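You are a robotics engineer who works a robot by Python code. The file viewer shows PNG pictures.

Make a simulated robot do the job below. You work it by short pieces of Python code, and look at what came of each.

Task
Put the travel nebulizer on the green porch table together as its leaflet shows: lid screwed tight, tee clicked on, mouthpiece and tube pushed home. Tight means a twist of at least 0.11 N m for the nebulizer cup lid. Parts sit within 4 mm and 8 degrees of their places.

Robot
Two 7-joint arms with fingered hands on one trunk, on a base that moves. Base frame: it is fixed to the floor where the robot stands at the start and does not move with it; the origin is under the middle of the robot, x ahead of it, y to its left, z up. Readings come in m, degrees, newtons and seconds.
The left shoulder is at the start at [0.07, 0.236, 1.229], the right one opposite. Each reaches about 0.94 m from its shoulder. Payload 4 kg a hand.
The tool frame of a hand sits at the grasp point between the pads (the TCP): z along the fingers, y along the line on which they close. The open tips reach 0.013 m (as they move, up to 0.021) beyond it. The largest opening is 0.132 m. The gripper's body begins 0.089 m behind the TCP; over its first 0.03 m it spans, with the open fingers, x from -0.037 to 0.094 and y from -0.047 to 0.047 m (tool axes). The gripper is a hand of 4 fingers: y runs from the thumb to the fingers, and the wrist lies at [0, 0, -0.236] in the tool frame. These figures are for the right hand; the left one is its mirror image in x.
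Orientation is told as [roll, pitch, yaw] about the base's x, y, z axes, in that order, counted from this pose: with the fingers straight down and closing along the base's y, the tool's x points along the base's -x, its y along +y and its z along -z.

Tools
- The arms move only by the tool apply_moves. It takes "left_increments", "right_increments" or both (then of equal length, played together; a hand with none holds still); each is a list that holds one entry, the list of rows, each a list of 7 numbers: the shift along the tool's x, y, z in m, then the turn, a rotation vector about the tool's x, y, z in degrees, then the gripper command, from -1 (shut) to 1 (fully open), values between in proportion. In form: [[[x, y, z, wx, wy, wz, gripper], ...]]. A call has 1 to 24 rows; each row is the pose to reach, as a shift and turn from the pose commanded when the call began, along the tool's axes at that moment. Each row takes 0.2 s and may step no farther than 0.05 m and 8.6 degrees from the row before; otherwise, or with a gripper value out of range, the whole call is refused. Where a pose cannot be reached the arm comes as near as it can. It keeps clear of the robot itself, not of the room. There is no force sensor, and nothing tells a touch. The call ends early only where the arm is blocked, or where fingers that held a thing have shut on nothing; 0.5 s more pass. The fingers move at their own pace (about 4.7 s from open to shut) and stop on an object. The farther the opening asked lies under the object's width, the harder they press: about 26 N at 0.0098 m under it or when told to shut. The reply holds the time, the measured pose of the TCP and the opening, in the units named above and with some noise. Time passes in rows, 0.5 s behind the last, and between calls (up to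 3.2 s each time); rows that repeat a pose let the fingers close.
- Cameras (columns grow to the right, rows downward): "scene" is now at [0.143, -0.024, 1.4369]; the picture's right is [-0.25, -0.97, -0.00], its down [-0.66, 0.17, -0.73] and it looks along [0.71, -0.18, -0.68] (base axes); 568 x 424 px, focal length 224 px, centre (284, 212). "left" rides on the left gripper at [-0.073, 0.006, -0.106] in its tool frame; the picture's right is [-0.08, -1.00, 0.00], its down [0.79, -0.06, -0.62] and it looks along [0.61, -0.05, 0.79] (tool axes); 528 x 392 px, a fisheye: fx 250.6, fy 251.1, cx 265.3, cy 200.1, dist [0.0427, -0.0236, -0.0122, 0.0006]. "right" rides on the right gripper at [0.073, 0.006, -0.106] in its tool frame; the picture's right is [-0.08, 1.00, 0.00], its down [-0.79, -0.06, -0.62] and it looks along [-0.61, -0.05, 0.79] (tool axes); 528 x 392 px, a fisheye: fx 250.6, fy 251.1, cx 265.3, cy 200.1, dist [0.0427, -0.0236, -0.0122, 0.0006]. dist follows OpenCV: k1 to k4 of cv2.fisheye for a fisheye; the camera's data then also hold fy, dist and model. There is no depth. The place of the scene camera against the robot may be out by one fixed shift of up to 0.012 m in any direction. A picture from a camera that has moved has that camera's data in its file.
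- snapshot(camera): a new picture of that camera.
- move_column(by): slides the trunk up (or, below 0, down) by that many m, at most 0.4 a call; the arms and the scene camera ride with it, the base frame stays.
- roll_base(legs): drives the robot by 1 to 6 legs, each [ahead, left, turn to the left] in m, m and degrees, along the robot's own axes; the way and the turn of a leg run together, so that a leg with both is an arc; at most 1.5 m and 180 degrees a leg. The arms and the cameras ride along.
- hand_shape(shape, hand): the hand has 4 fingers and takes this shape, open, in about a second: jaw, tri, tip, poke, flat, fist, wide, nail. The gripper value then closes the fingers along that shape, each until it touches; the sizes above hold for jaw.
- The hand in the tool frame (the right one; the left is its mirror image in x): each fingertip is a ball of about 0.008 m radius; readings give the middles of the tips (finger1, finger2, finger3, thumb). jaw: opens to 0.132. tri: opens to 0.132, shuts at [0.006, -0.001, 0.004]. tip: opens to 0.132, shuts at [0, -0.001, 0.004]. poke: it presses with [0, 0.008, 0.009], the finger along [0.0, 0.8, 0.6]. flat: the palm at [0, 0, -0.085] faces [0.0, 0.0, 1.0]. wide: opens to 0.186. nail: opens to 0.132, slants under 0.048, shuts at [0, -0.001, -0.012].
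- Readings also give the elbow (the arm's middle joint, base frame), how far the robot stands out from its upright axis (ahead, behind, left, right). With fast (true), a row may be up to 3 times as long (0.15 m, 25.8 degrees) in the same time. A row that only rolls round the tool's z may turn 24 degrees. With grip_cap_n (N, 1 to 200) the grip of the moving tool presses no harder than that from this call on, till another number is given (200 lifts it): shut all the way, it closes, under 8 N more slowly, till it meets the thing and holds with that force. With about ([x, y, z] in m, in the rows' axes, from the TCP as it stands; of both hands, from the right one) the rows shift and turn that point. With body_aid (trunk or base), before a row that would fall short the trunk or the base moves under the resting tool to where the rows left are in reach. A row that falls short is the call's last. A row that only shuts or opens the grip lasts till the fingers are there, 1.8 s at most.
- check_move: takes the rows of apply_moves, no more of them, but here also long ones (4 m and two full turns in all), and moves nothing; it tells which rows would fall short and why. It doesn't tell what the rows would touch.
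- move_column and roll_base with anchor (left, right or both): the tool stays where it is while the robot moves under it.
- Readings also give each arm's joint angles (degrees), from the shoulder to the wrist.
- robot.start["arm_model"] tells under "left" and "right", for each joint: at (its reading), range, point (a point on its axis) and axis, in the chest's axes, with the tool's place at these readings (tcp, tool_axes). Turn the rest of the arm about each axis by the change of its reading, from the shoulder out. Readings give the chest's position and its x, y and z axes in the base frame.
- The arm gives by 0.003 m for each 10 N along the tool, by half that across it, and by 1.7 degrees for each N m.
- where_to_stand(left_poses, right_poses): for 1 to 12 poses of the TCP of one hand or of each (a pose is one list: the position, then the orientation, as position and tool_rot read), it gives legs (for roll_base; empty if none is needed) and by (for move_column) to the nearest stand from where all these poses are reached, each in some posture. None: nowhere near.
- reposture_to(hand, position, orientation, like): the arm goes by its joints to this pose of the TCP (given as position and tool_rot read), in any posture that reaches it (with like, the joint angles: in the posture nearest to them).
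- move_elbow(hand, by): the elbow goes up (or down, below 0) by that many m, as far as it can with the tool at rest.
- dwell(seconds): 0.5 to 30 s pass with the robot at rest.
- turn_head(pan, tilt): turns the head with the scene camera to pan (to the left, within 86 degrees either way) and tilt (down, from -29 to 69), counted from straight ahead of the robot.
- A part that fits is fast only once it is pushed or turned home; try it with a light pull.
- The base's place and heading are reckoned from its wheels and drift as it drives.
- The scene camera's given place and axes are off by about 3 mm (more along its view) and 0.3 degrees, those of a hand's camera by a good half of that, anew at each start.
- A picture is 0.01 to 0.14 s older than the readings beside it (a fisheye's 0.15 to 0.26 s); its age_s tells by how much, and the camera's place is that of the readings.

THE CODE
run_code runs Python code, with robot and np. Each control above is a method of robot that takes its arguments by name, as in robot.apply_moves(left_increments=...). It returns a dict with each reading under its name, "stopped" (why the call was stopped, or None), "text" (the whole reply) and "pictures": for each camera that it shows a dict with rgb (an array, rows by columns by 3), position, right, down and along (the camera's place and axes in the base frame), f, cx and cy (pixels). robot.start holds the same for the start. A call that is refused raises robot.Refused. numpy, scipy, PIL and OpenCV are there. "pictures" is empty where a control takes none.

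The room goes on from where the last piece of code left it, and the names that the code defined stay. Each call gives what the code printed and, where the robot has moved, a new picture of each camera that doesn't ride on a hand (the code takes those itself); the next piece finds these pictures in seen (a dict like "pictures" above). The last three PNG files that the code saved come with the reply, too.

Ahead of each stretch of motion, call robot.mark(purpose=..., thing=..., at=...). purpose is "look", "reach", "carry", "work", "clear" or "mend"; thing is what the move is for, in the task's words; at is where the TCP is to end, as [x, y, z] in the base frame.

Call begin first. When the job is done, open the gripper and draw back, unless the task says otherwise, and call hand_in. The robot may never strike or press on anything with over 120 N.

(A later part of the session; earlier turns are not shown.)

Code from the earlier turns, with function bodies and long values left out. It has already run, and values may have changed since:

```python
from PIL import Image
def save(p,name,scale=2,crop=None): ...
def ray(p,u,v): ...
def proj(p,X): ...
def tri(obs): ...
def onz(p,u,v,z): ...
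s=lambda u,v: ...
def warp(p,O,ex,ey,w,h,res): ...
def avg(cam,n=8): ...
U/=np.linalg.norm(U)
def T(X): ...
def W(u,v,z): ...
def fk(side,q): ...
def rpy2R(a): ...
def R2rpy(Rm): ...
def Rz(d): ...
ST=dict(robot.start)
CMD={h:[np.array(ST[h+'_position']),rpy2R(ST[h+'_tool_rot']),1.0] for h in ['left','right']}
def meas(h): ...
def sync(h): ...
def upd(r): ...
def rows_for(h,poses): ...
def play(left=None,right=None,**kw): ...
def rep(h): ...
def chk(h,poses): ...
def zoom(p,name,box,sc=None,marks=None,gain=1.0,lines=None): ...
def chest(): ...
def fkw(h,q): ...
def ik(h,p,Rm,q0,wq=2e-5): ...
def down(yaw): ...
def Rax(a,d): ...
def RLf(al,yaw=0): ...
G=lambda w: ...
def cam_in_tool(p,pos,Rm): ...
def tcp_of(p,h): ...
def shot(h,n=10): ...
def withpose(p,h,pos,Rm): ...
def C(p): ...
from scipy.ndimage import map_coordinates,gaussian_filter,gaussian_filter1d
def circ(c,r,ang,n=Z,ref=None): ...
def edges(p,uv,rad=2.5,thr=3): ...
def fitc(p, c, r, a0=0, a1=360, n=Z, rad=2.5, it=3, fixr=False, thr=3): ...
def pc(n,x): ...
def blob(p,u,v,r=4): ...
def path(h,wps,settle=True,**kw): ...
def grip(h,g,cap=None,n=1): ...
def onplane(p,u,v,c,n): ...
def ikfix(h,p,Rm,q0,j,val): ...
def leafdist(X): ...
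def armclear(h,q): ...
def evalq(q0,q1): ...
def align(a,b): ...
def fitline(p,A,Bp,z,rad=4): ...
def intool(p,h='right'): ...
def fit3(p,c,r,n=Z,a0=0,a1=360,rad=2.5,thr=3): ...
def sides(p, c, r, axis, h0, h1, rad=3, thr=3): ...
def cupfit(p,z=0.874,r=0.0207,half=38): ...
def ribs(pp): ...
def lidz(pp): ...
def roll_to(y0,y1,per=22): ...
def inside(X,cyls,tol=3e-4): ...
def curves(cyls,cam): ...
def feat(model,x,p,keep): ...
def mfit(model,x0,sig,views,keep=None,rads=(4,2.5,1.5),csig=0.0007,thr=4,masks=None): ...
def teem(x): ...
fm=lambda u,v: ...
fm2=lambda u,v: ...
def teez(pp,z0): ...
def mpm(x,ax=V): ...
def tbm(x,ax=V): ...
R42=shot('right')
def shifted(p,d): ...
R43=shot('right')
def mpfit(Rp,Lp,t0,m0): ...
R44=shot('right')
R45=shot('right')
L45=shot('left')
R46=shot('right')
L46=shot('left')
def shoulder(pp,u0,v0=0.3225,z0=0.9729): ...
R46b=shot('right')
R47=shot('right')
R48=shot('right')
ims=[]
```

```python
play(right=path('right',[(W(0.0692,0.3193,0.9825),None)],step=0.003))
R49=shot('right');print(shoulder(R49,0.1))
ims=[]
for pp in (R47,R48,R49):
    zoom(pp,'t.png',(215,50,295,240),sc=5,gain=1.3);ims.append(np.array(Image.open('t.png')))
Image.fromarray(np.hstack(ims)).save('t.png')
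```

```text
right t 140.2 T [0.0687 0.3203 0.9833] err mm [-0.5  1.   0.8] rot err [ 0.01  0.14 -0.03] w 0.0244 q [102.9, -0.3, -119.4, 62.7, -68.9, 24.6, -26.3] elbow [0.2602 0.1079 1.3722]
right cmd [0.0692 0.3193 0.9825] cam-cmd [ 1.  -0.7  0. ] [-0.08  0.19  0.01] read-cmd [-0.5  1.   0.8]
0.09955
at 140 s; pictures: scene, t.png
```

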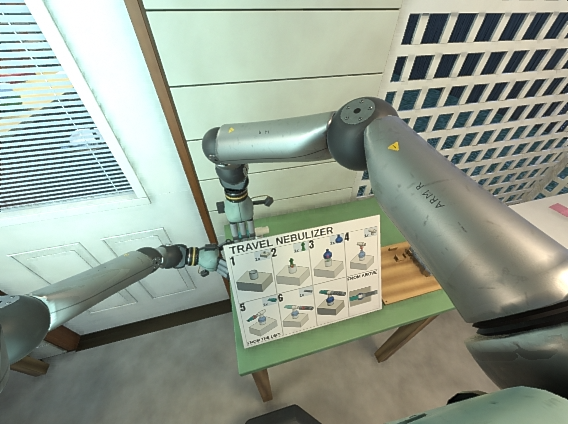

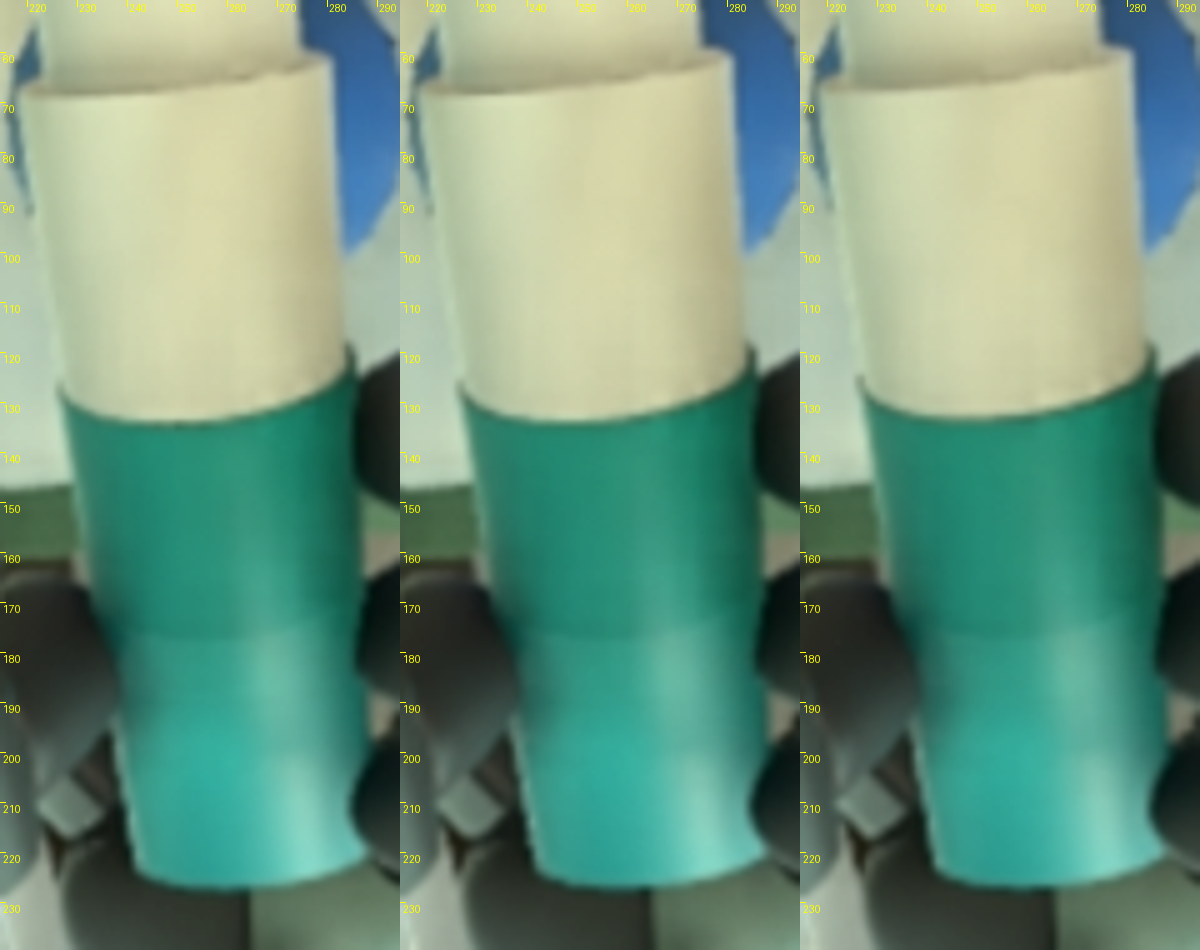

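```python
robot.mark(purpose='work',thing='mouthpiece',at=W(0.060,0.3192,0.9825).tolist())
ims=[]
for u in [0.0668,0.060]:
    play(right=path('right',[(W(u,0.3192,0.9825),None)],step=0.002))
    pp=shot('right');print('   shoulder',shoulder(pp,0.1),'fk',T(fkw('right',ST['right_joint angles'])[0]),T(ST['chest position']),ST['chest axes'][0])
    zoom(pp,'t.png',(215,50,295,240),sc=5,gain=1.3);ims.append(np.array(Image.open('t.png')))
Image.fromarray(np.hstack(ims)).save('t.png')
```

```text
right t 140.9 T [0.0668 0.3189 0.9829] err mm [ 0.  -0.3  0.4] rot err [ 0.01  0.14 -0.03] w 0.0244 q [102.8, -0.7, -119.4, 62.5, -69.0, 24.7, -26.1] elbow [0.259  0.1096 1.3722]
right cmd [0.0668 0.3192 0.9825] cam-cmd [2.1 0.1 0.8] [-0.04  0.08 -0.01] read-cmd [ 0.  -0.3  0.4]
   shoulder 0.09755 fk [0.0665 0.3155 0.9847] [ 0.0546 -0.2984  1.3091] [0.7795, 0.6264, -0.0047]
right t 142.2 T [0.0608 0.3202 0.9821] err mm [ 0.8  1.  -0.4] rot err [ 0.01  0.14 -0.03] w 0.0244 q [102.6, -1.7, -119.4, 61.4, -69.1, 25.0, -26.1] elbow [0.2532 0.1094 1.3689]
right cmd [0.06   0.3192 0.9825] cam-cmd [ 2.3 -1.1 -0.8] [-0.08  0.12 -0.15] read-cmd [ 0.8  1.  -0.4]
   shoulder 0.0982 fk [0.0601 0.3159 0.9846] [ 0.0546 -0.2984  1.3091] [0.7794, 0.6265, -0.0047]
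at 142 s; pictures: scene, t.png
```

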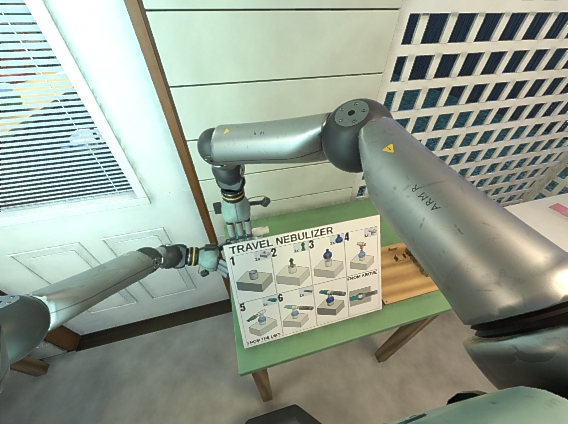

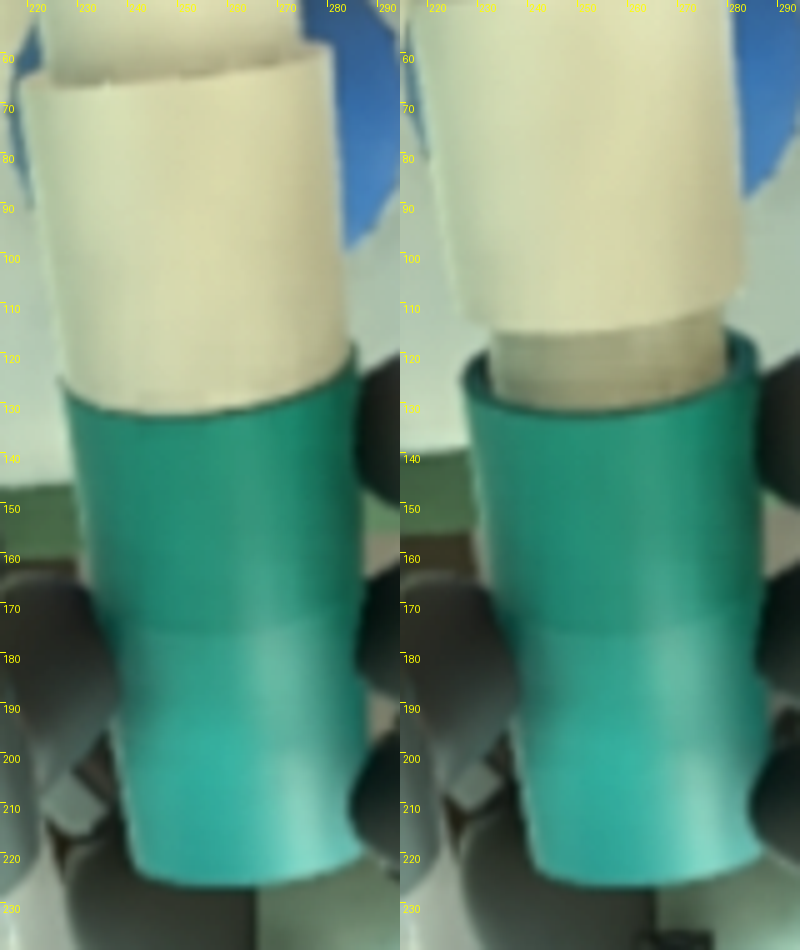

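```python
robot.mark(purpose='work',thing='mouthpiece',at=W(0.075,0.3194,0.9825).tolist())
def stepu(u,step=0.003,v=0.3192,z=0.9825):
    play(right=path('right',[(W(u,v,z),None)],step=step))
    pp=shot('right');print('   shoulder',shoulder(pp,0.101),'fk',T(fkw('right',ST['right_joint angles'])[0]))
    zoom(pp,'t.png',(215,50,295,240),sc=4,gain=1.3);ims.append(np.array(Image.open('t.png')));return pp
ims=[]
pa=stepu(0.043,0.006);pb=stepu(0.066,0.005);pc_=stepu(0.070)
Image.fromarray(np.hstack(ims)).save('t.png')
```

```text
right t 143.3 T [0.0427 0.3191 0.9827] err mm [-0.3 -0.1  0.2] rot err [-0.05  0.22 -0.03] w 0.0244 q [102.2, -4.6, -119.6, 58.4, -69.5, 26.0, -26.0] elbow [0.2333 0.1067 1.367 ]
right cmd [0.043  0.3192 0.9825] cam-cmd [ 2.9 -1.2 -1.4] [-0.14  0.03 -0.02] read-cmd [-0.3 -0.1  0.2]
   shoulder 0.09835 fk [0.0428 0.3158 0.9849]
right t 144.8 T [0.0662 0.32   0.9825] err mm [0.2 0.8 0. ] rot err [ 0.01  0.14 -0.03] w 0.0244 q [102.7, -0.7, -119.1, 62.3, -69.2, 24.4, -26.2] elbow [0.2589 0.1074 1.3698]
right cmd [0.066  0.3192 0.9825] cam-cmd [ 1.2 -0.6  0. ] [-0.11  0.17  0.04] read-cmd [0.2 0.8 0. ]
   shoulder 0.09695 fk [0.0659 0.3165 0.9853]
right t 145.5 T [0.069  0.3205 0.9831] err mm [-1.   1.3  0.6] rot err [ 0.01  0.14 -0.03] w 0.0244 q [102.7, -0.2, -119.0, 62.8, -69.1, 24.3, -26.3] elbow [0.2622 0.1071 1.3691]
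right cmd [0.07   0.3192 0.9825] cam-cmd [0.5 0.5 0.5] [-0.05  0.24 -0.01] read-cmd [-1.   1.3  0.6]
   shoulder 0.1011 fk [0.068  0.3159 0.9849]
at 146 s; pictures: scene, t.png
```

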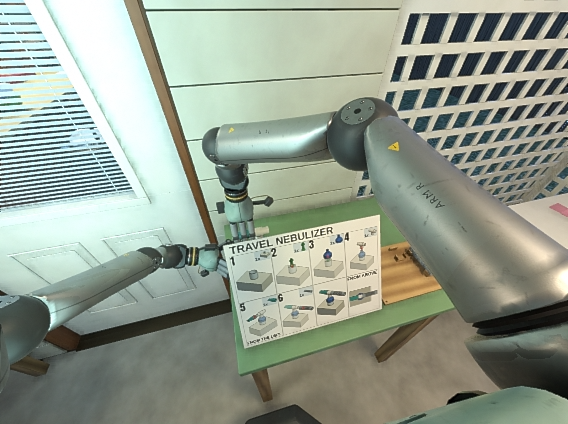

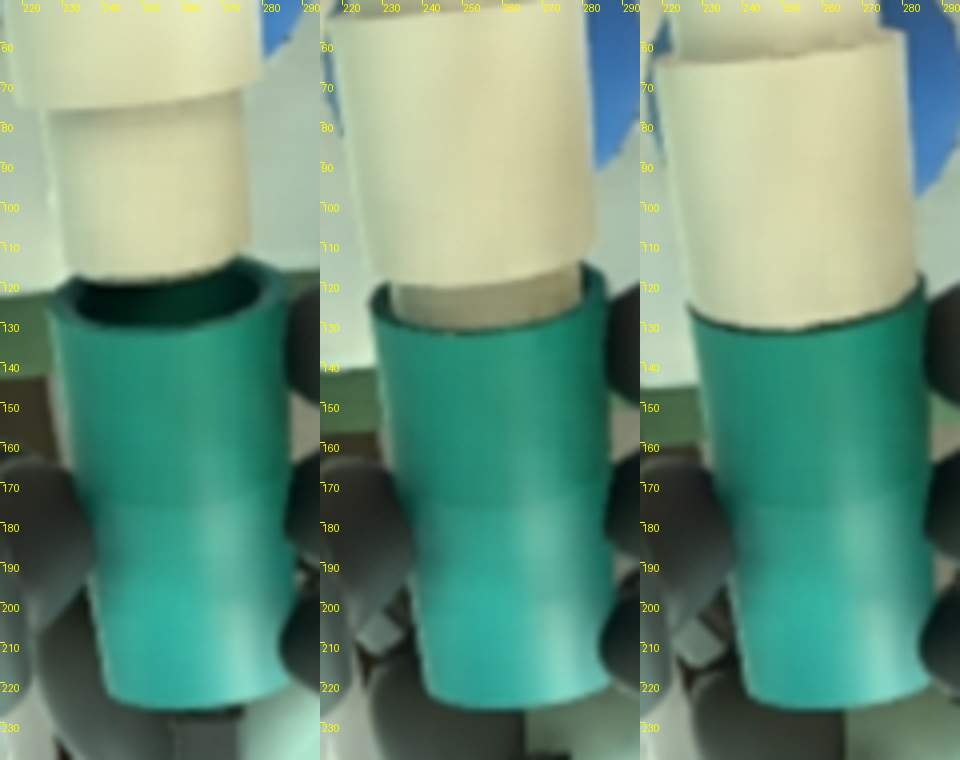

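```python
ims=[]
play(right=path('right',[(W(0.0778,0.3194,0.9825),None)],step=0.002),grip_cap_n=26)
pd=shot('right');Ld=shot('left');print(shoulder(pd,0.106),pd['tips'],Ld['tips'],T(fkw('right',ST['right_joint angles'])[0]))
for pp in (pc_,R47,pd):
    zoom(pp,'t.png',(215,100,295,240),sc=5,gain=1.3);ims.append(np.array(Image.open('t.png')))
Image.fromarray(np.hstack(ims)).save('t.png');save(Ld,'b.png')
```

```text
right t 146.8 T [0.0716 0.3184 0.9839] err mm [-6.2 -1.   1.4] rot err [0.1  0.35 0.37] w 0.0234 q [102.9, 0.8, -118.8, 64.0, -68.8, 24.0, -26.6] elbow [0.2699 0.1076 1.3712]
right cmd [0.0778 0.3194 0.9825] cam-cmd [-5.8  0.1  1.2] [-0.04  0.53  0.6 ] read-cmd [-6.2 -1.   1.4]
left cmd [0.056  0.3217 0.862 ] cam-cmd [-0.2 -1.8  0.1] [-0.41 -0.08 -0.15] read-cmd [-0.5 -1.7 -0.6]
0.10755 [[ 0.0224  0.0184  0.0052]
 [-0.0006  0.0154  0.0042]
 [-0.0231  0.0166  0.0035]
 [-0.0005 -0.0219  0.0027]] [[-0.0227  0.0603  0.0043]
 [ 0.0005  0.0602  0.005 ]
 [ 0.0228  0.0885 -0.001 ]
 [ 0.0003 -0.0613  0.0042]] [0.0694 0.3149 0.9857]
at 147 s; pictures: scene, t.png, b.png
```

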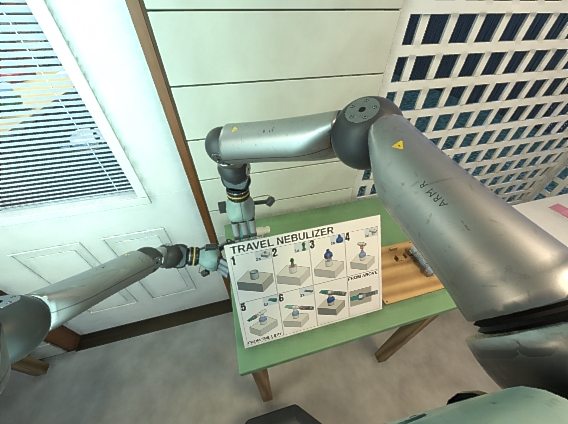

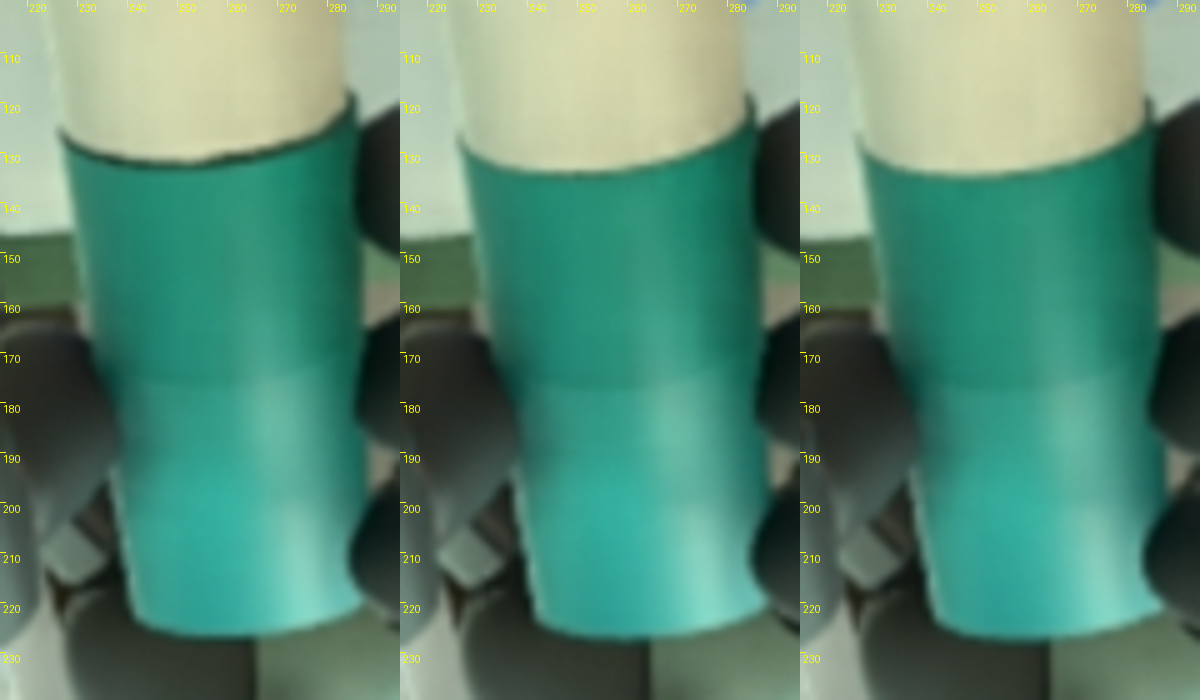

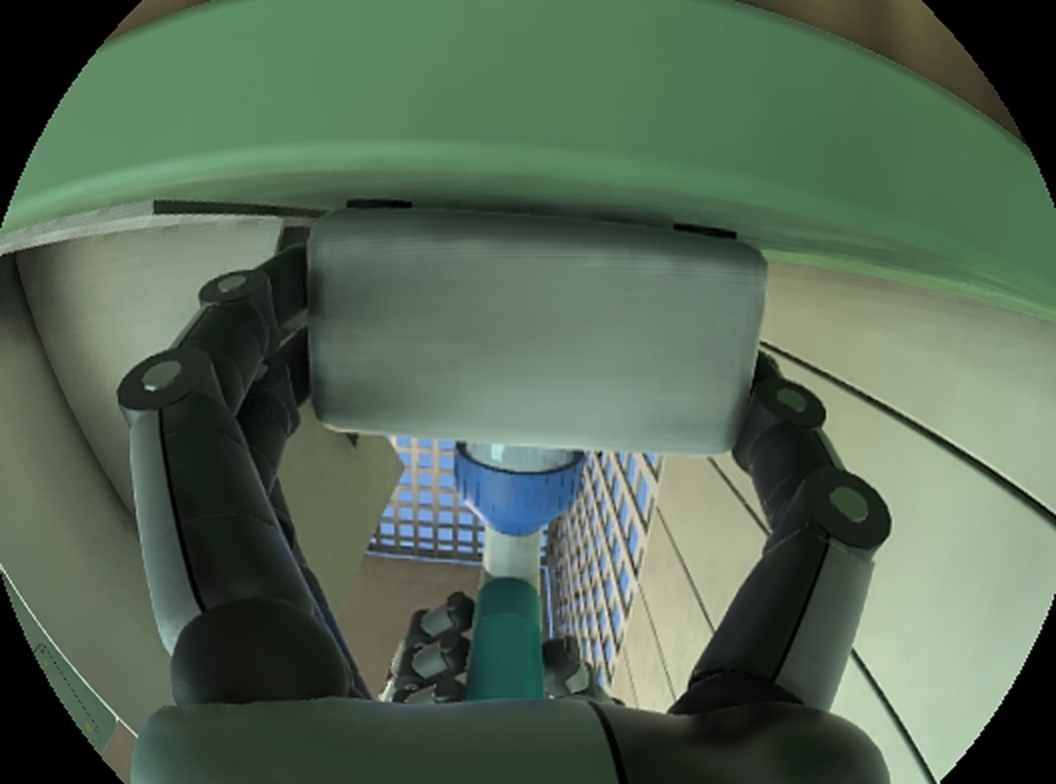

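```python
play(right=path('right',[(W(0.0672,0.3193,0.9825),None)],step=0.0018))
pe_=shot('right');Le=shot('left');print(shoulder(pe_,0.099),T(fkw('right',ST['right_joint angles'])[0]))
def prof(pp,col=250): return pp['rgb'][126:140,col-4:col+5].mean(1)[:,1].round()
for pp in (pc_,R46,R47,R48,R49,pd,pe_): print(prof(pp))
for pp in (L45,L46,Ld,Le): print(pp['rgb'][284:296,250:258].mean(1)[:,0].round())
ims=[]
for pp in (R46,pd,pe_):
    zoom(pp,'t.png',(215,100,295,240),sc=5,gain=1.3);ims.append(np.array(Image.open('t.png')))
Image.fromarray(np.hstack(ims)).save('t.png')
```

```text
right t 148.5 T [0.0691 0.3193 0.9827] err mm [1.9 0.  0.2] rot err [-0.06  0.08  0.07] w 0.0234 q [102.6, -0.5, -119.0, 62.4, -69.3, 24.3, -26.4] elbow [0.262  0.1094 1.3706]
right cmd [0.0672 0.3193 0.9825] cam-cmd [ 2.  -0.4 -0.3] [-0.07  0.02 -0.05] read-cmd [1.9 0.  0.2]
left cmd [0.056  0.3217 0.862 ] cam-cmd [-0.4 -1.1  0.1] [-0.5   0.04 -0.07] read-cmd [-0.9 -0.7  0.5]
0.0982 [0.0681 0.3173 0.9849]
[164. 164. 165. 166. 164. 143.  99.  75.  95. 109. 111. 110. 110. 110.]
[163. 163. 166. 161. 124.  77.  62.  81. 100. 108. 109. 110. 109. 109.]
[162. 162. 161. 160. 160. 161. 164. 158. 117.  97. 103. 108. 109. 110.]
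[162. 161. 160. 160. 159. 159. 161. 155. 118.  98. 103. 106. 106. 106.]
[161. 160. 160. 159. 159. 160. 150. 121. 104. 101. 105. 106. 107. 107.]
[164. 163. 164. 164. 163. 163. 164. 161. 142. 117. 104. 105. 107. 108.]
[168. 168. 169. 170. 169. 151. 116.  94. 102. 111. 112. 112. 111. 111.]
[121. 121. 120. 123.  99.  52.  18.  19.  20.  20.  21.  22.]
[117. 114. 113. 111. 101.  85.  63.  25.  19.  19.  20.  20.]
[117. 118. 116. 114.  72.  27.  20.  22.  22.  22.  23.  23.]
[119. 115. 114. 112. 104.  76.  35.  21.  21.  21.  21.  23.]
at 149 s; pictures: scene, t.png
```

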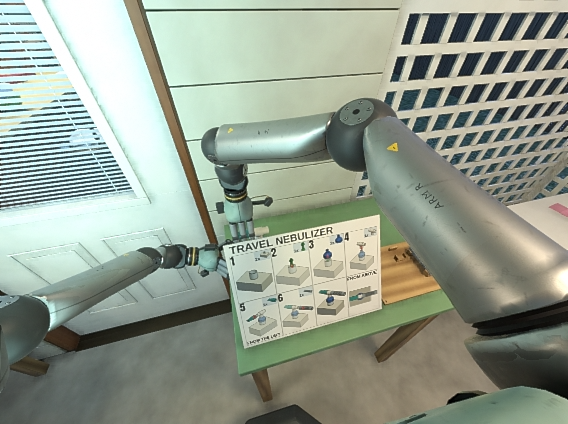

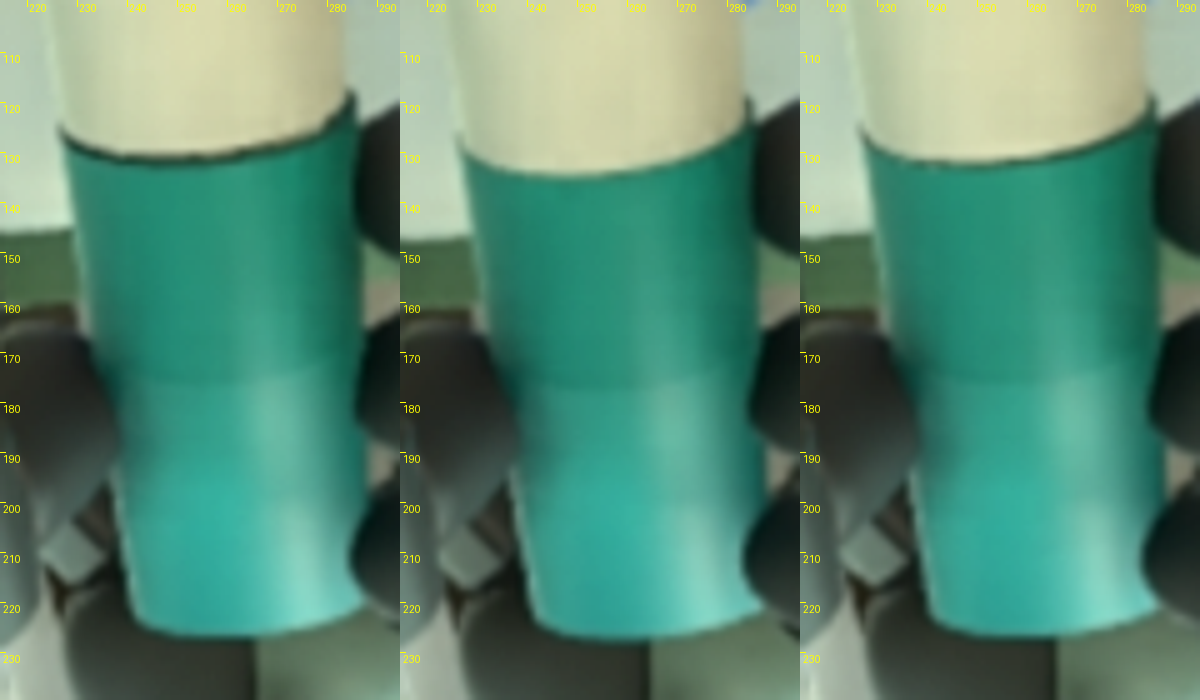

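```python
play(right=path('right',[(W(0.0662,0.3193,0.9825),None)],step=0.0003))
pf=shot('right');Lf=shot('left');print(shoulder(pf,0.099),T(fkw('right',ST['right_joint angles'])[0]))
for pp in (pd,pe_,pf): print(prof(pp))
for pp in (Ld,Le,Lf): print(pp['rgb'][284:296,250:258].mean(1)[:,0].round())
ims=[]
for pp in (pd,pe_,pf):
    zoom(pp,'t.png',(215,100,295,240),sc=5,gain=1.3);ims.append(np.array(Image.open('t.png')))
Image.fromarray(np.hstack(ims)).save('t.png')
```

```text
right t 149.8 T [0.0666 0.319  0.9825] err mm [ 0.4 -0.3  0. ] rot err [0.01 0.14 0.07] w 0.0234 q [102.6, -0.7, -119.0, 62.3, -69.3, 24.4, -26.4] elbow [0.2559 0.1105 1.3688]
right cmd [0.0662 0.3193 0.9825] cam-cmd [ 1.8 -0.2 -0.6] [-0.11  0.08 -0.05] read-cmd [ 0.4 -0.3  0. ]
left cmd [0.056  0.3217 0.862 ] cam-cmd [-0.5 -1.1  0. ] [-0.5   0.02 -0.08] read-cmd [-0.9 -0.7  0.5]
0.09955 [0.0661 0.3169 0.9849]
[164. 163. 164. 164. 163. 163. 164. 161. 142. 117. 104. 105. 107. 108.]
[168. 168. 169. 170. 169. 151. 116.  94. 102. 111. 112. 112. 111. 111.]
[150. 104.  77.  75.  75.  70.  65.  79.  99. 107. 109. 109. 108. 108.]
[117. 118. 116. 114.  72.  27.  20.  22.  22.  22.  23.  23.]
[119. 115. 114. 112. 104.  76.  35.  21.  21.  21.  21.  23.]
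[124. 122. 121. 117. 105.  85.  69.  72.  26.  21.  21.  22.]
at 150 s; pictures: scene, t.png
```

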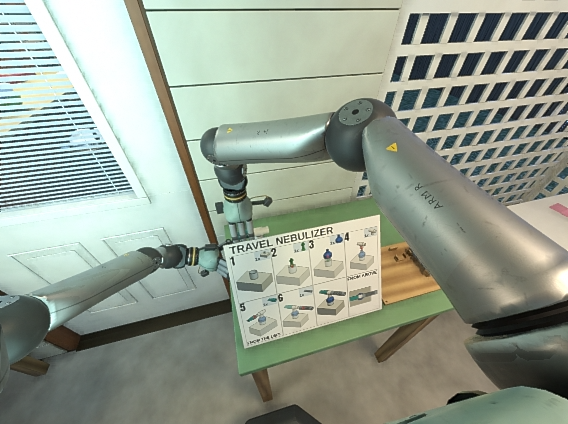

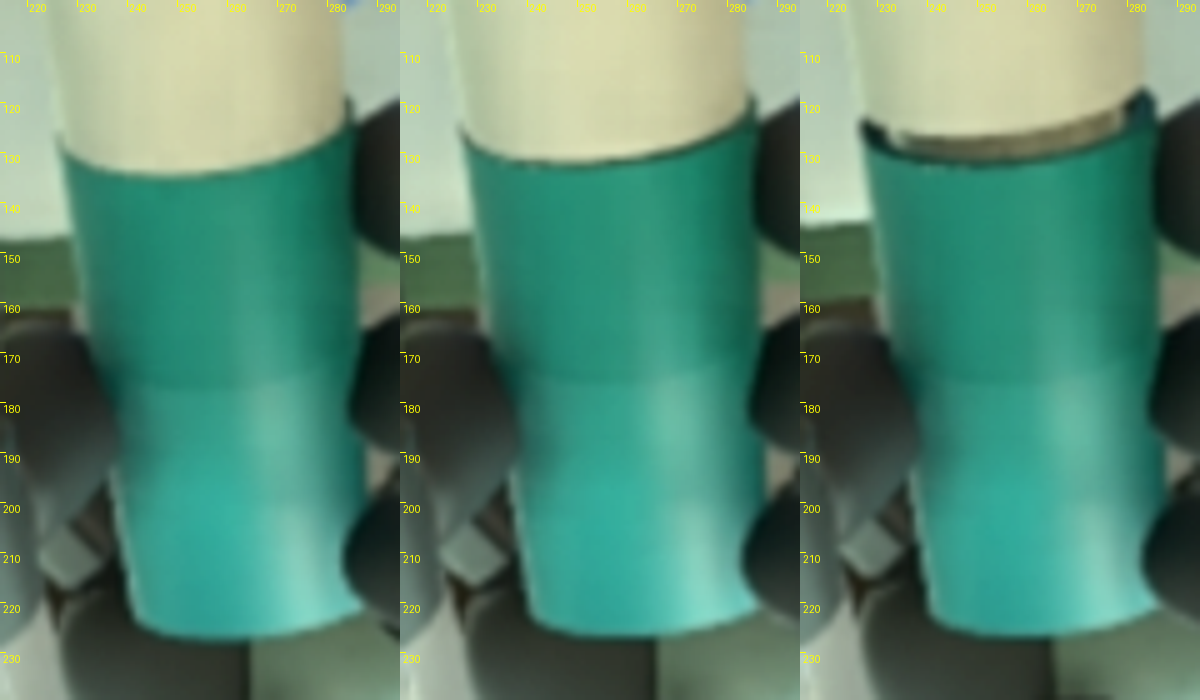

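```python
robot.mark(purpose='work',thing='mouthpiece',at=W(0.07,0.3194,0.9825).tolist())
play(right=path('right',[(W(0.041,0.319,0.9825),None)],step=0.007,settle=False))
play(right=path('right',[(W(0.066,0.3193,0.9825),None)],step=0.005,settle=False,smooth=False)+[(W(u,0.3194,0.9825),CMD['right'][1],-1) for u in (0.069,0.0715,0.0735,0.075,0.0757,0.076)])
pg=shot('right');print(shoulder(pg,0.105))
play(right=path('right',[(W(0.070,0.3193,0.9825),None)],step=0.002))
grip('right',-1,1.5)
ph=shot('right');print(shoulder(ph,0.1))
play(right=path('right',[(W(0.0665,0.3193,0.9825),None)],step=0.0008))
pi_=shot('right');print(shoulder(pi_,0.0995),pi_['tips'])
ims=[]
for pp in (pg,ph,pi_):
    print(prof(pp));zoom(pp,'t.png',(215,100,295,240),sc=5,gain=1.3);ims.append(np.array(Image.open('t.png')))
Image.fromarray(np.hstack(ims)).save('t.png')
```

```text
right t 151.1 T [0.0412 0.3201 0.9822] err mm [ 0.2  1.1 -0.3] rot err [-0.05  0.22  0.07] w 0.0239 q [101.9, -4.8, -119.2, 57.9, -69.8, 25.8, -26.3] elbow [0.2339 0.1039 1.3646]
right t 153.8 T [0.0705 0.3191 0.9827] err mm [-5.5 -0.3  0.2] rot err [0.31 0.26 0.37] w 0.0239 q [102.6, 0.8, -118.4, 63.7, -69.1, 23.7, -26.8] elbow [0.2679 0.1068 1.3706]
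right cmd [0.076  0.3194 0.9825] cam-cmd [-3.5 -0.4  0.6] [0.09 0.55 0.43] read-cmd [-5.5 -0.3  0.2]
0.1057
right t 155.0 T [0.069  0.3189 0.9832] err mm [-1.  -0.4  0.7] rot err [0.09 0.2  0.07] w 0.0239 q [102.5, 0.0, -118.6, 62.7, -69.4, 23.9, -26.7] elbow [0.2627 0.111  1.3693]
right t 155.7 T [0.069  0.3192 0.9833] err mm [-1.  -0.1  0.8] rot err [0.09 0.2  0.07] w 0.0245 q [102.5, 0.0, -118.6, 62.7, -69.4, 23.9, -26.8] elbow [0.2627 0.111  1.3693]
[[0.0228, 0.0185, 0.0048], [-0.0004, 0.0189, 0.0061], [-0.0231, 0.0178, 0.0043], [0.0003, -0.0216, 0.0039]]
right cmd [0.07   0.3193 0.9825] cam-cmd [ 2.  -0.6 -0.2] [-0.12  0.16  0.07] read-cmd [-1.  -0.1  0.8]
0.10005
right t 157.2 T [0.0659 0.3186 0.9816] err mm [-0.6 -0.7 -0.9] rot err [ 0.01  0.14 -0.03] w 0.0243 q [102.4, -0.5, -118.6, 62.2, -69.7, 24.0, -26.6] elbow [0.2598 0.1058 1.3691]
right cmd [0.0665 0.3193 0.9825] cam-cmd [ 2.9 -0.7 -1.1] [-0.08  0.01  0.01] read-cmd [-0.6 -0.7 -0.9]
0.09765 [[ 0.0229  0.0205  0.0045]
 [-0.0004  0.0189  0.0061]
 [-0.0235  0.0192  0.0056]
 [ 0.0002 -0.024   0.0043]]
[165. 165. 165. 166. 165. 165. 166. 163. 141. 117. 106. 107. 109. 110.]
[161. 161. 161. 162. 162. 163. 164. 157. 117.  99. 105. 108. 108. 108.]
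[163. 163. 164. 166. 162. 126.  65.  52.  84. 104. 111. 112. 111. 111.]
at 157 s; pictures: scene, t.png
```

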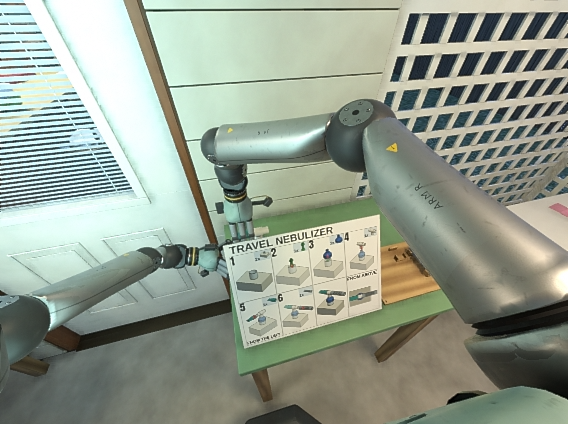

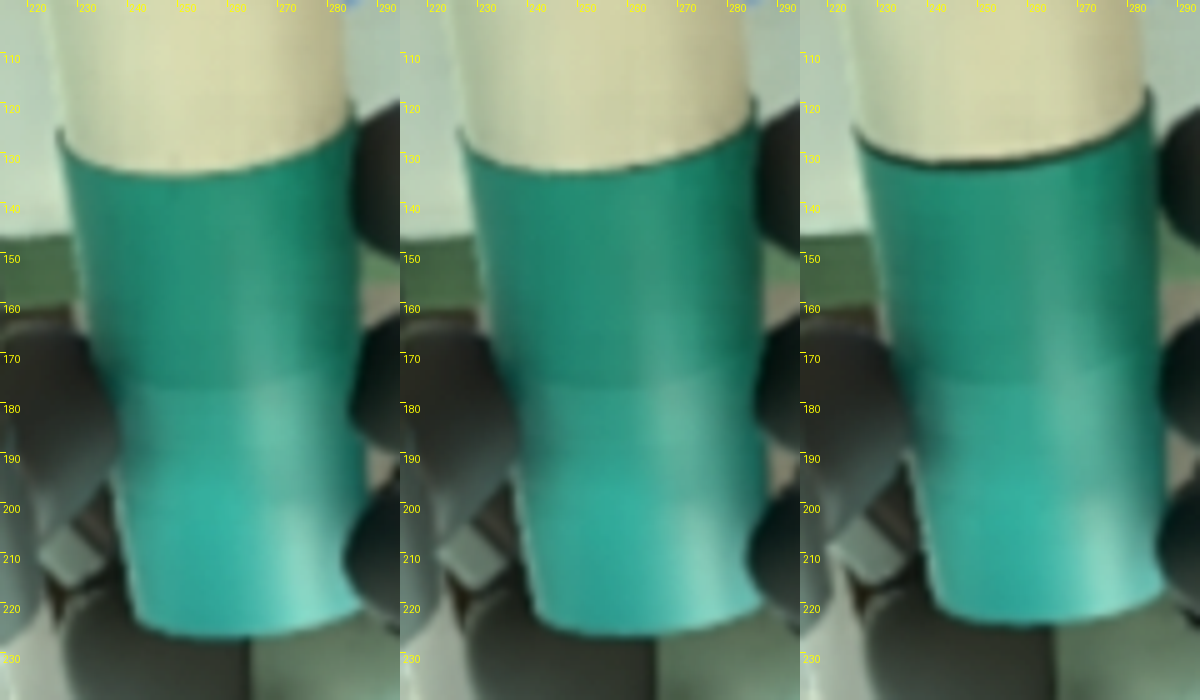

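```python
Li=shot('left',20);pj=shot('right',20)
for pp in (L45,Ld,Le,Lf,Li): print(pp['rgb'][284:296,250:258].mean(1)[:,0].round(),pp['rgb'][298:316,250:258].mean(1)[:,1].round())
for pp in (R44,pc_,R45,R48,pd,pe_,pf,pg,ph,pj):
    a=pp['rgb'].astype(float);g=a[...,1]-a[...,0]
    def e(x,o,sg):
        d=sg*gaussian_filter1d(np.interp(np.arange(0,len(x)-1,.05),np.arange(len(x)),x),12,order=1);return round(o+d.argmax()*.05,2)
    print('tip',e(g[218:234,252:262].mean(1),218,-1),'ring',e(a[170:184,250:268,1].mean(1),170,1),'sock',e(g[126:142,246:256].mean(1),126,1),'far shoulder',e(a[52:76,276:279,0].mean(1),52,1),'left side',e(g[140:150,222:238].mean(0),222,1),e(g[208:216,232:248].mean(0),232,1))
ims=[]
for pp in (Ld,Le,Li):
    zoom(pp,'t.png',(215,260,295,355),sc=5,gain=1.4);ims.append(np.array(Image.open('t.png')))
Image.fromarray(np.hstack(ims)).save('t.png');zoom(pj,'a.png',(180,0,340,240),gain=1.3)
```

```text
left cmd [0.056  0.3217 0.862 ] cam-cmd [-0.4 -1.2  0.1] [-0.52  0.05 -0.09] read-cmd [-0.9 -0.8  0.5]
right cmd [0.0665 0.3193 0.9825] cam-cmd [ 2.9 -0.7 -1.1] [-0.08  0.01  0.01] read-cmd [-0.6 -0.7 -0.9]
[121. 121. 120. 123.  99.  52.  18.  19.  20.  20.  21.  22.] [63. 63. 63. 64. 65. 66. 67. 68. 70. 75. 80. 80. 81. 81. 82. 82. 82. 82.]
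[117. 118. 116. 114.  72.  27.  20.  22.  22.  22.  23.  23.] [63. 63. 64. 64. 65. 66. 66. 66. 72. 79. 80. 81. 82. 82. 83. 83. 83. 83.]
[119. 115. 114. 112. 104.  76.  35.  21.  21.  21.  21.  23.] [62. 63. 64. 64. 65. 66. 67. 68. 68. 71. 78. 82. 82. 82. 83. 83. 83. 83.]
[124. 122. 121. 117. 105.  85.  69.  72.  26.  21.  21.  22.] [64. 65. 64. 64. 65. 66. 67. 67. 67. 68. 69. 72. 80. 82. 83. 84. 84. 84.]
[120. 116. 116. 114. 108.  81.  36.  22.  22.  22.  22.  23.] [60. 61. 61. 62. 64. 64. 66. 67. 70. 77. 82. 82. 82. 83. 83. 84. 84. 83.]
tip 227.0 ring 176.25 sock 132.2 far shoulder 53.25 left side 229.55 240.15
tip 226.7 ring 176.85 sock 133.1 far shoulder 56.65 left side 229.7 239.9
tip 226.95 ring 177.45 sock 134.0 far shoulder 59.2 left side 229.05 240.25
tip 226.9 ring 177.45 sock 134.15 far shoulder 59.1 left side 229.35 240.05
tip 227.3 ring 177.6 sock 134.95 far shoulder 60.2 left side 229.05 239.85
tip 226.7 ring 176.35 sock 132.8 far shoulder 57.45 left side 229.65 239.35
tip 226.7 ring 176.45 sock 132.65 far shoulder 52.85 left side 229.5 239.35
tip 226.95 ring 177.55 sock 134.95 far shoulder 59.85 left side 229.0 239.95
tip 226.6 ring 177.45 sock 134.35 far shoulder 58.9 left side 229.6 240.2
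tip 224.2 ring 176.5 sock 133.35 far shoulder 56.8 left side 228.75 240.35
at 157 s; pictures: t.png, a.png
```

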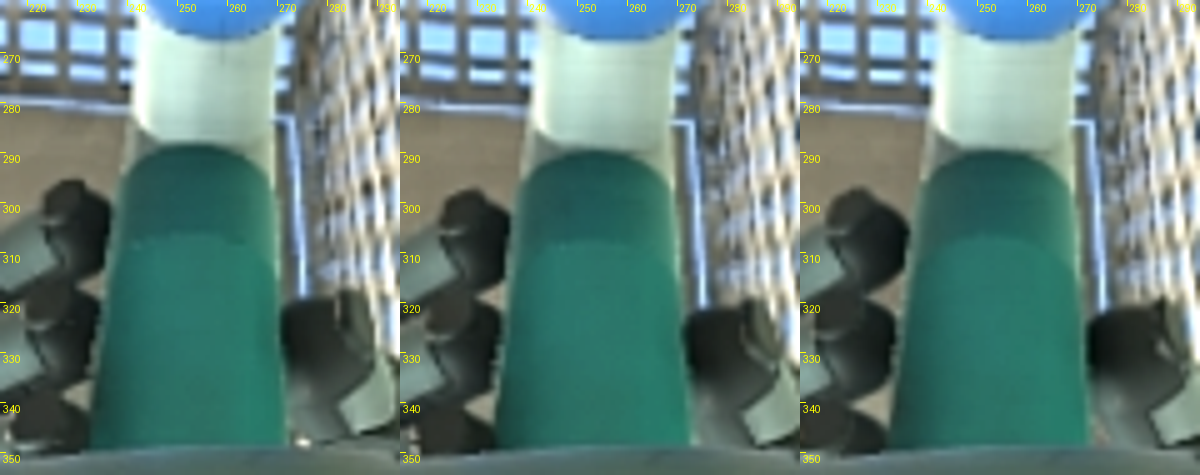

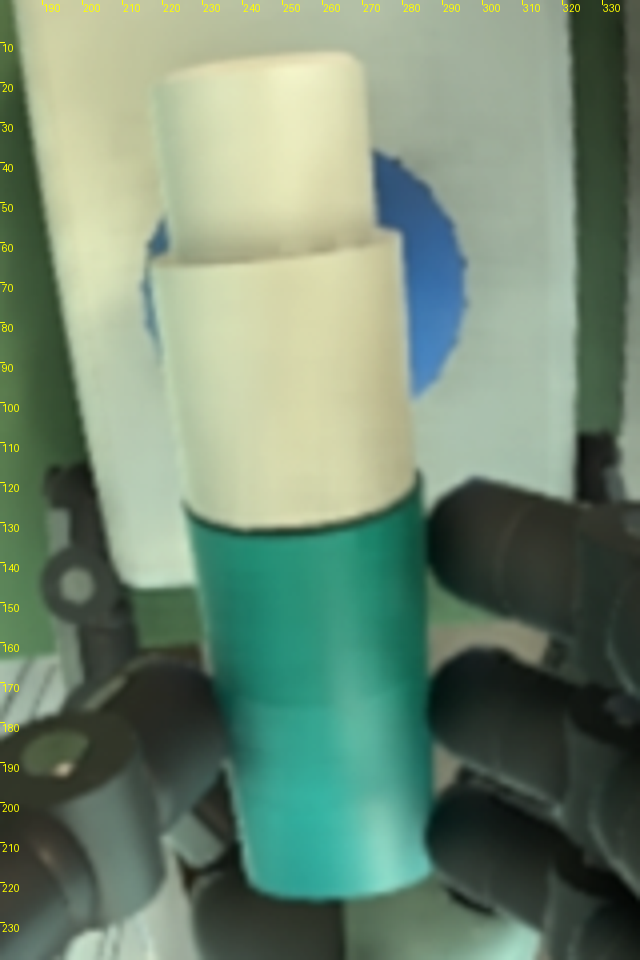

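```python
def mstate(pp):
    a=pp['rgb'].astype(float);g=a[...,1]-a[...,0]
    def e(x,o,sg):
        d=sg*gaussian_filter1d(np.interp(np.arange(0,len(x)-1,.05),np.arange(len(x)),x),12,order=1);return round(o+d.argmax()*.05,2)
    print('tip',e(g[210:234,252:262].mean(1),210,-1),'sock',e(g[115:142,246:256].mean(1),115,1),'far shoulder',e(a[30:76,276:279,0].mean(1),30,1))
grip('right',-1,2.2)
pk=shot('right');mstate(pk);print(shoulder(pk,0.099))
play(right=path('right',[(W(0.0635,0.3193,0.9825),None)],step=0.0006))
pl_=shot('right');mstate(pl_);print(shoulder(pl_,0.099),pl_['tips'])
ims=[]
for pp in (pj,pk,pl_):
    print(prof(pp));zoom(pp,'t.png',(215,100,295,240),sc=5,gain=1.3);ims.append(np.array(Image.open('t.png')))
Image.fromarray(np.hstack(ims)).save('t.png')
```

```text
right t 157.5 T [0.0657 0.3186 0.9817] err mm [-0.8 -0.7 -0.8] rot err [ 0.01  0.14 -0.03] w 0.024 q [102.4, -0.5, -118.6, 62.2, -69.6, 24.0, -26.6] elbow [0.2598 0.1058 1.3691]
[[0.0229, 0.0205, 0.0045], [-0.0004, 0.0189, 0.0061], [-0.0235, 0.0192, 0.0056], [0.0002, -0.024, 0.0043]]
right cmd [0.0665 0.3193 0.9825] cam-cmd [ 2.8 -0.7 -1.1] [-0.09  0.04  0.03] read-cmd [-0.8 -0.7 -0.8]
tip 224.0 sock 133.35 far shoulder 55.25
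0.09825
right t 159.0 T [0.0652 0.3188 0.983 ] err mm [ 1.7 -0.5  0.5] rot err [ 0.01  0.14 -0.03] w 0.0238 q [102.3, -1.0, -118.6, 61.7, -69.7, 24.2, -26.6] elbow [0.2575 0.1088 1.3692]
right cmd [0.0635 0.3193 0.9825] cam-cmd [ 1.6 -0.3 -0.1] [-0.1   0.03  0.03] read-cmd [ 1.7 -0.5  0.5]
tip 223.85 sock 133.85 far shoulder 47.05
0.09915 [[ 0.0228  0.0197  0.0059]
 [-0.0004  0.0189  0.0061]
 [-0.0235  0.0192  0.0056]
 [ 0.0002 -0.024   0.0043]]
[165. 165. 166. 168. 165. 128.  66.  53.  86. 105. 113. 113. 112. 113.]
[161. 161. 161. 149. 110.  68.  54.  58.  85. 103. 109. 110. 110. 110.]
[113. 111. 105. 101. 100. 100.  93.  74.  77.  99. 114. 116. 115. 115.]
at 159 s; pictures: scene, t.png
```

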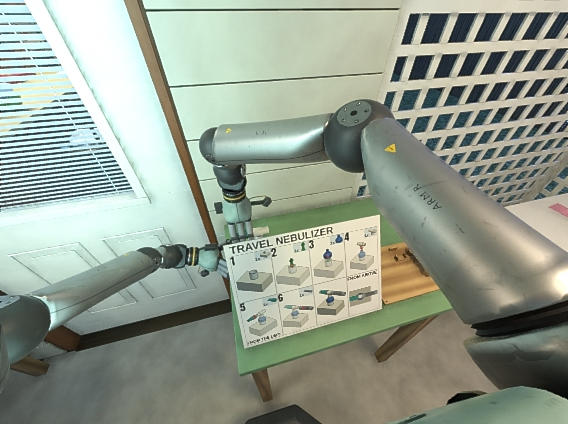

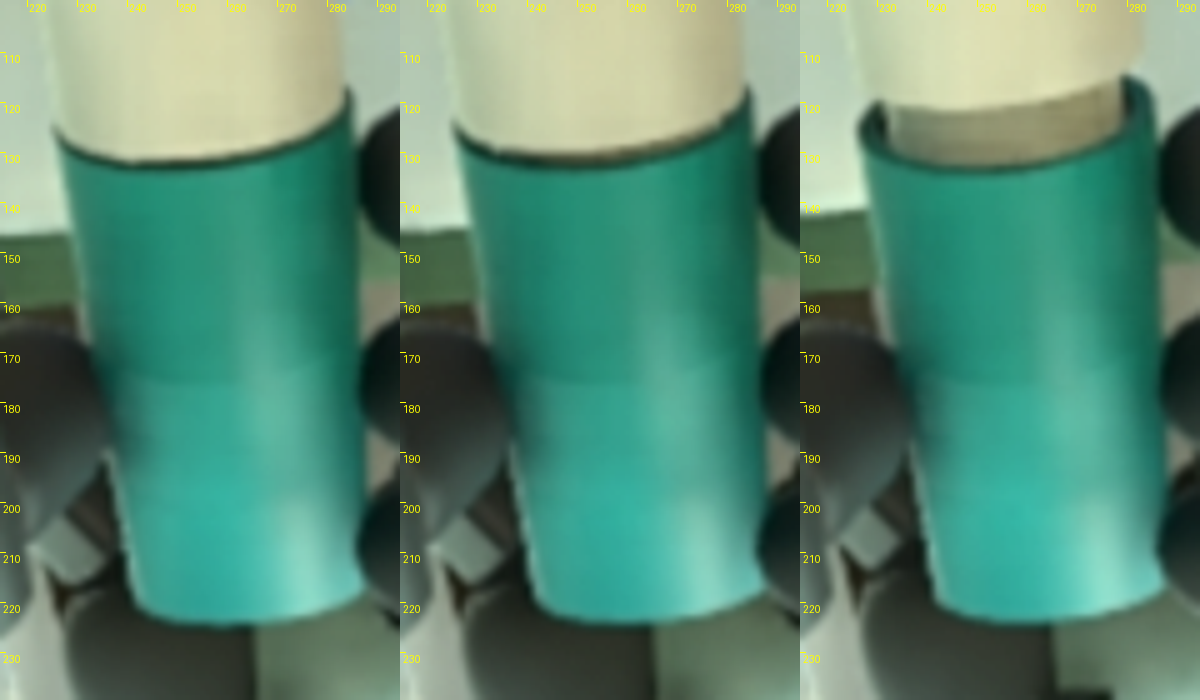

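```python
robot.mark(purpose='work',thing='mouthpiece',at=W(0.07,0.3194,0.9825).tolist())
grip('right',-1,30)
play(right=path('right',[(W(0.018,0.3187,0.9825),None)],step=0.009))
R50=shot('right',20);L50=shot('left');mstate(R50);print(R50['tips'])
for pp,u in [(R42,0.036),(R50,0.018)]:
    z=T(pp['cmd'][0])[2]
    x,vs3=mfit(lambda x:mpm(x,-U)+[(mpm(x,-U)[0][0],mpm(x,-U)[0][1],x[8],0,.004)],[u+0.0307,0.322,z-0.01,0,0,0.7,0.0144,0.022,0.0116],[.002,.002,.002]+[.01,4,1,1e-5,1e-5,.0005],[C(pp)],[2,6],csig=1e-5,rads=(1.5,1.2,1.2));print(x)
zoom(vs3[0][0],'a.png',(200,100,320,240),gain=1.5,marks=vs3[0][1]);save(R50,'b.png')
S50=avg('scene',20);zoom(S50,'c.png',(200,205,285,260))
```

```text
right t 159.7 T [0.0652 0.3191 0.9828] err mm [ 1.7 -0.2  0.3] rot err [ 0.01  0.14 -0.03] w 0.024 q [102.3, -1.0, -118.6, 61.7, -69.7, 24.2, -26.6] elbow [0.2579 0.1091 1.3679]
[[0.0229, 0.0176, 0.0051], [0.0002, 0.0182, 0.0044], [-0.0225, 0.0165, 0.0048], [-0.0003, -0.0205, 0.0027]]
right t 161.4 T [0.0177 0.3183 0.9826] err mm [-0.3 -0.4  0.1] rot err [-0.05  0.22 -0.03] w 0.0232 q [101.1, -9.0, -119.5, 53.0, -70.6, 27.3, -26.7] elbow [0.2103 0.0998 1.359 ]
right cmd [0.018  0.3187 0.9825] cam-cmd [ 0.8 -0.1 -0.6] [-0.15  0.05 -0.09] read-cmd [-0.3 -0.4  0.1]
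left cmd [0.056  0.3217 0.862 ] cam-cmd [-0.6 -1.2  0.1] [-0.52 -0.   -0.1 ] read-cmd [-1.  -0.8  0.5]
tip 224.15 sock 134.2 far shoulder 31.45
[[ 0.0229  0.0176  0.0051]
 [ 0.0002  0.0182  0.0044]
 [-0.0225  0.0165  0.0048]
 [-0.0003 -0.0205  0.0027]]
n [48] med px 0.30 cam shifts mm [[-0.0, -0.0, -0.0]]
[ 0.0668  0.3222  0.9708 -0.      0.4757  0.1879  0.0144  0.022   0.012 ]
n [38] med px 0.26 cam shifts mm [[-0.0, 0.0, 0.0]]
[ 0.0488  0.3215  0.9722  0.     -0.8606  0.7265  0.0144  0.022   0.0116]
at 161 s; pictures: scene, a.png, b.png, c.png
```

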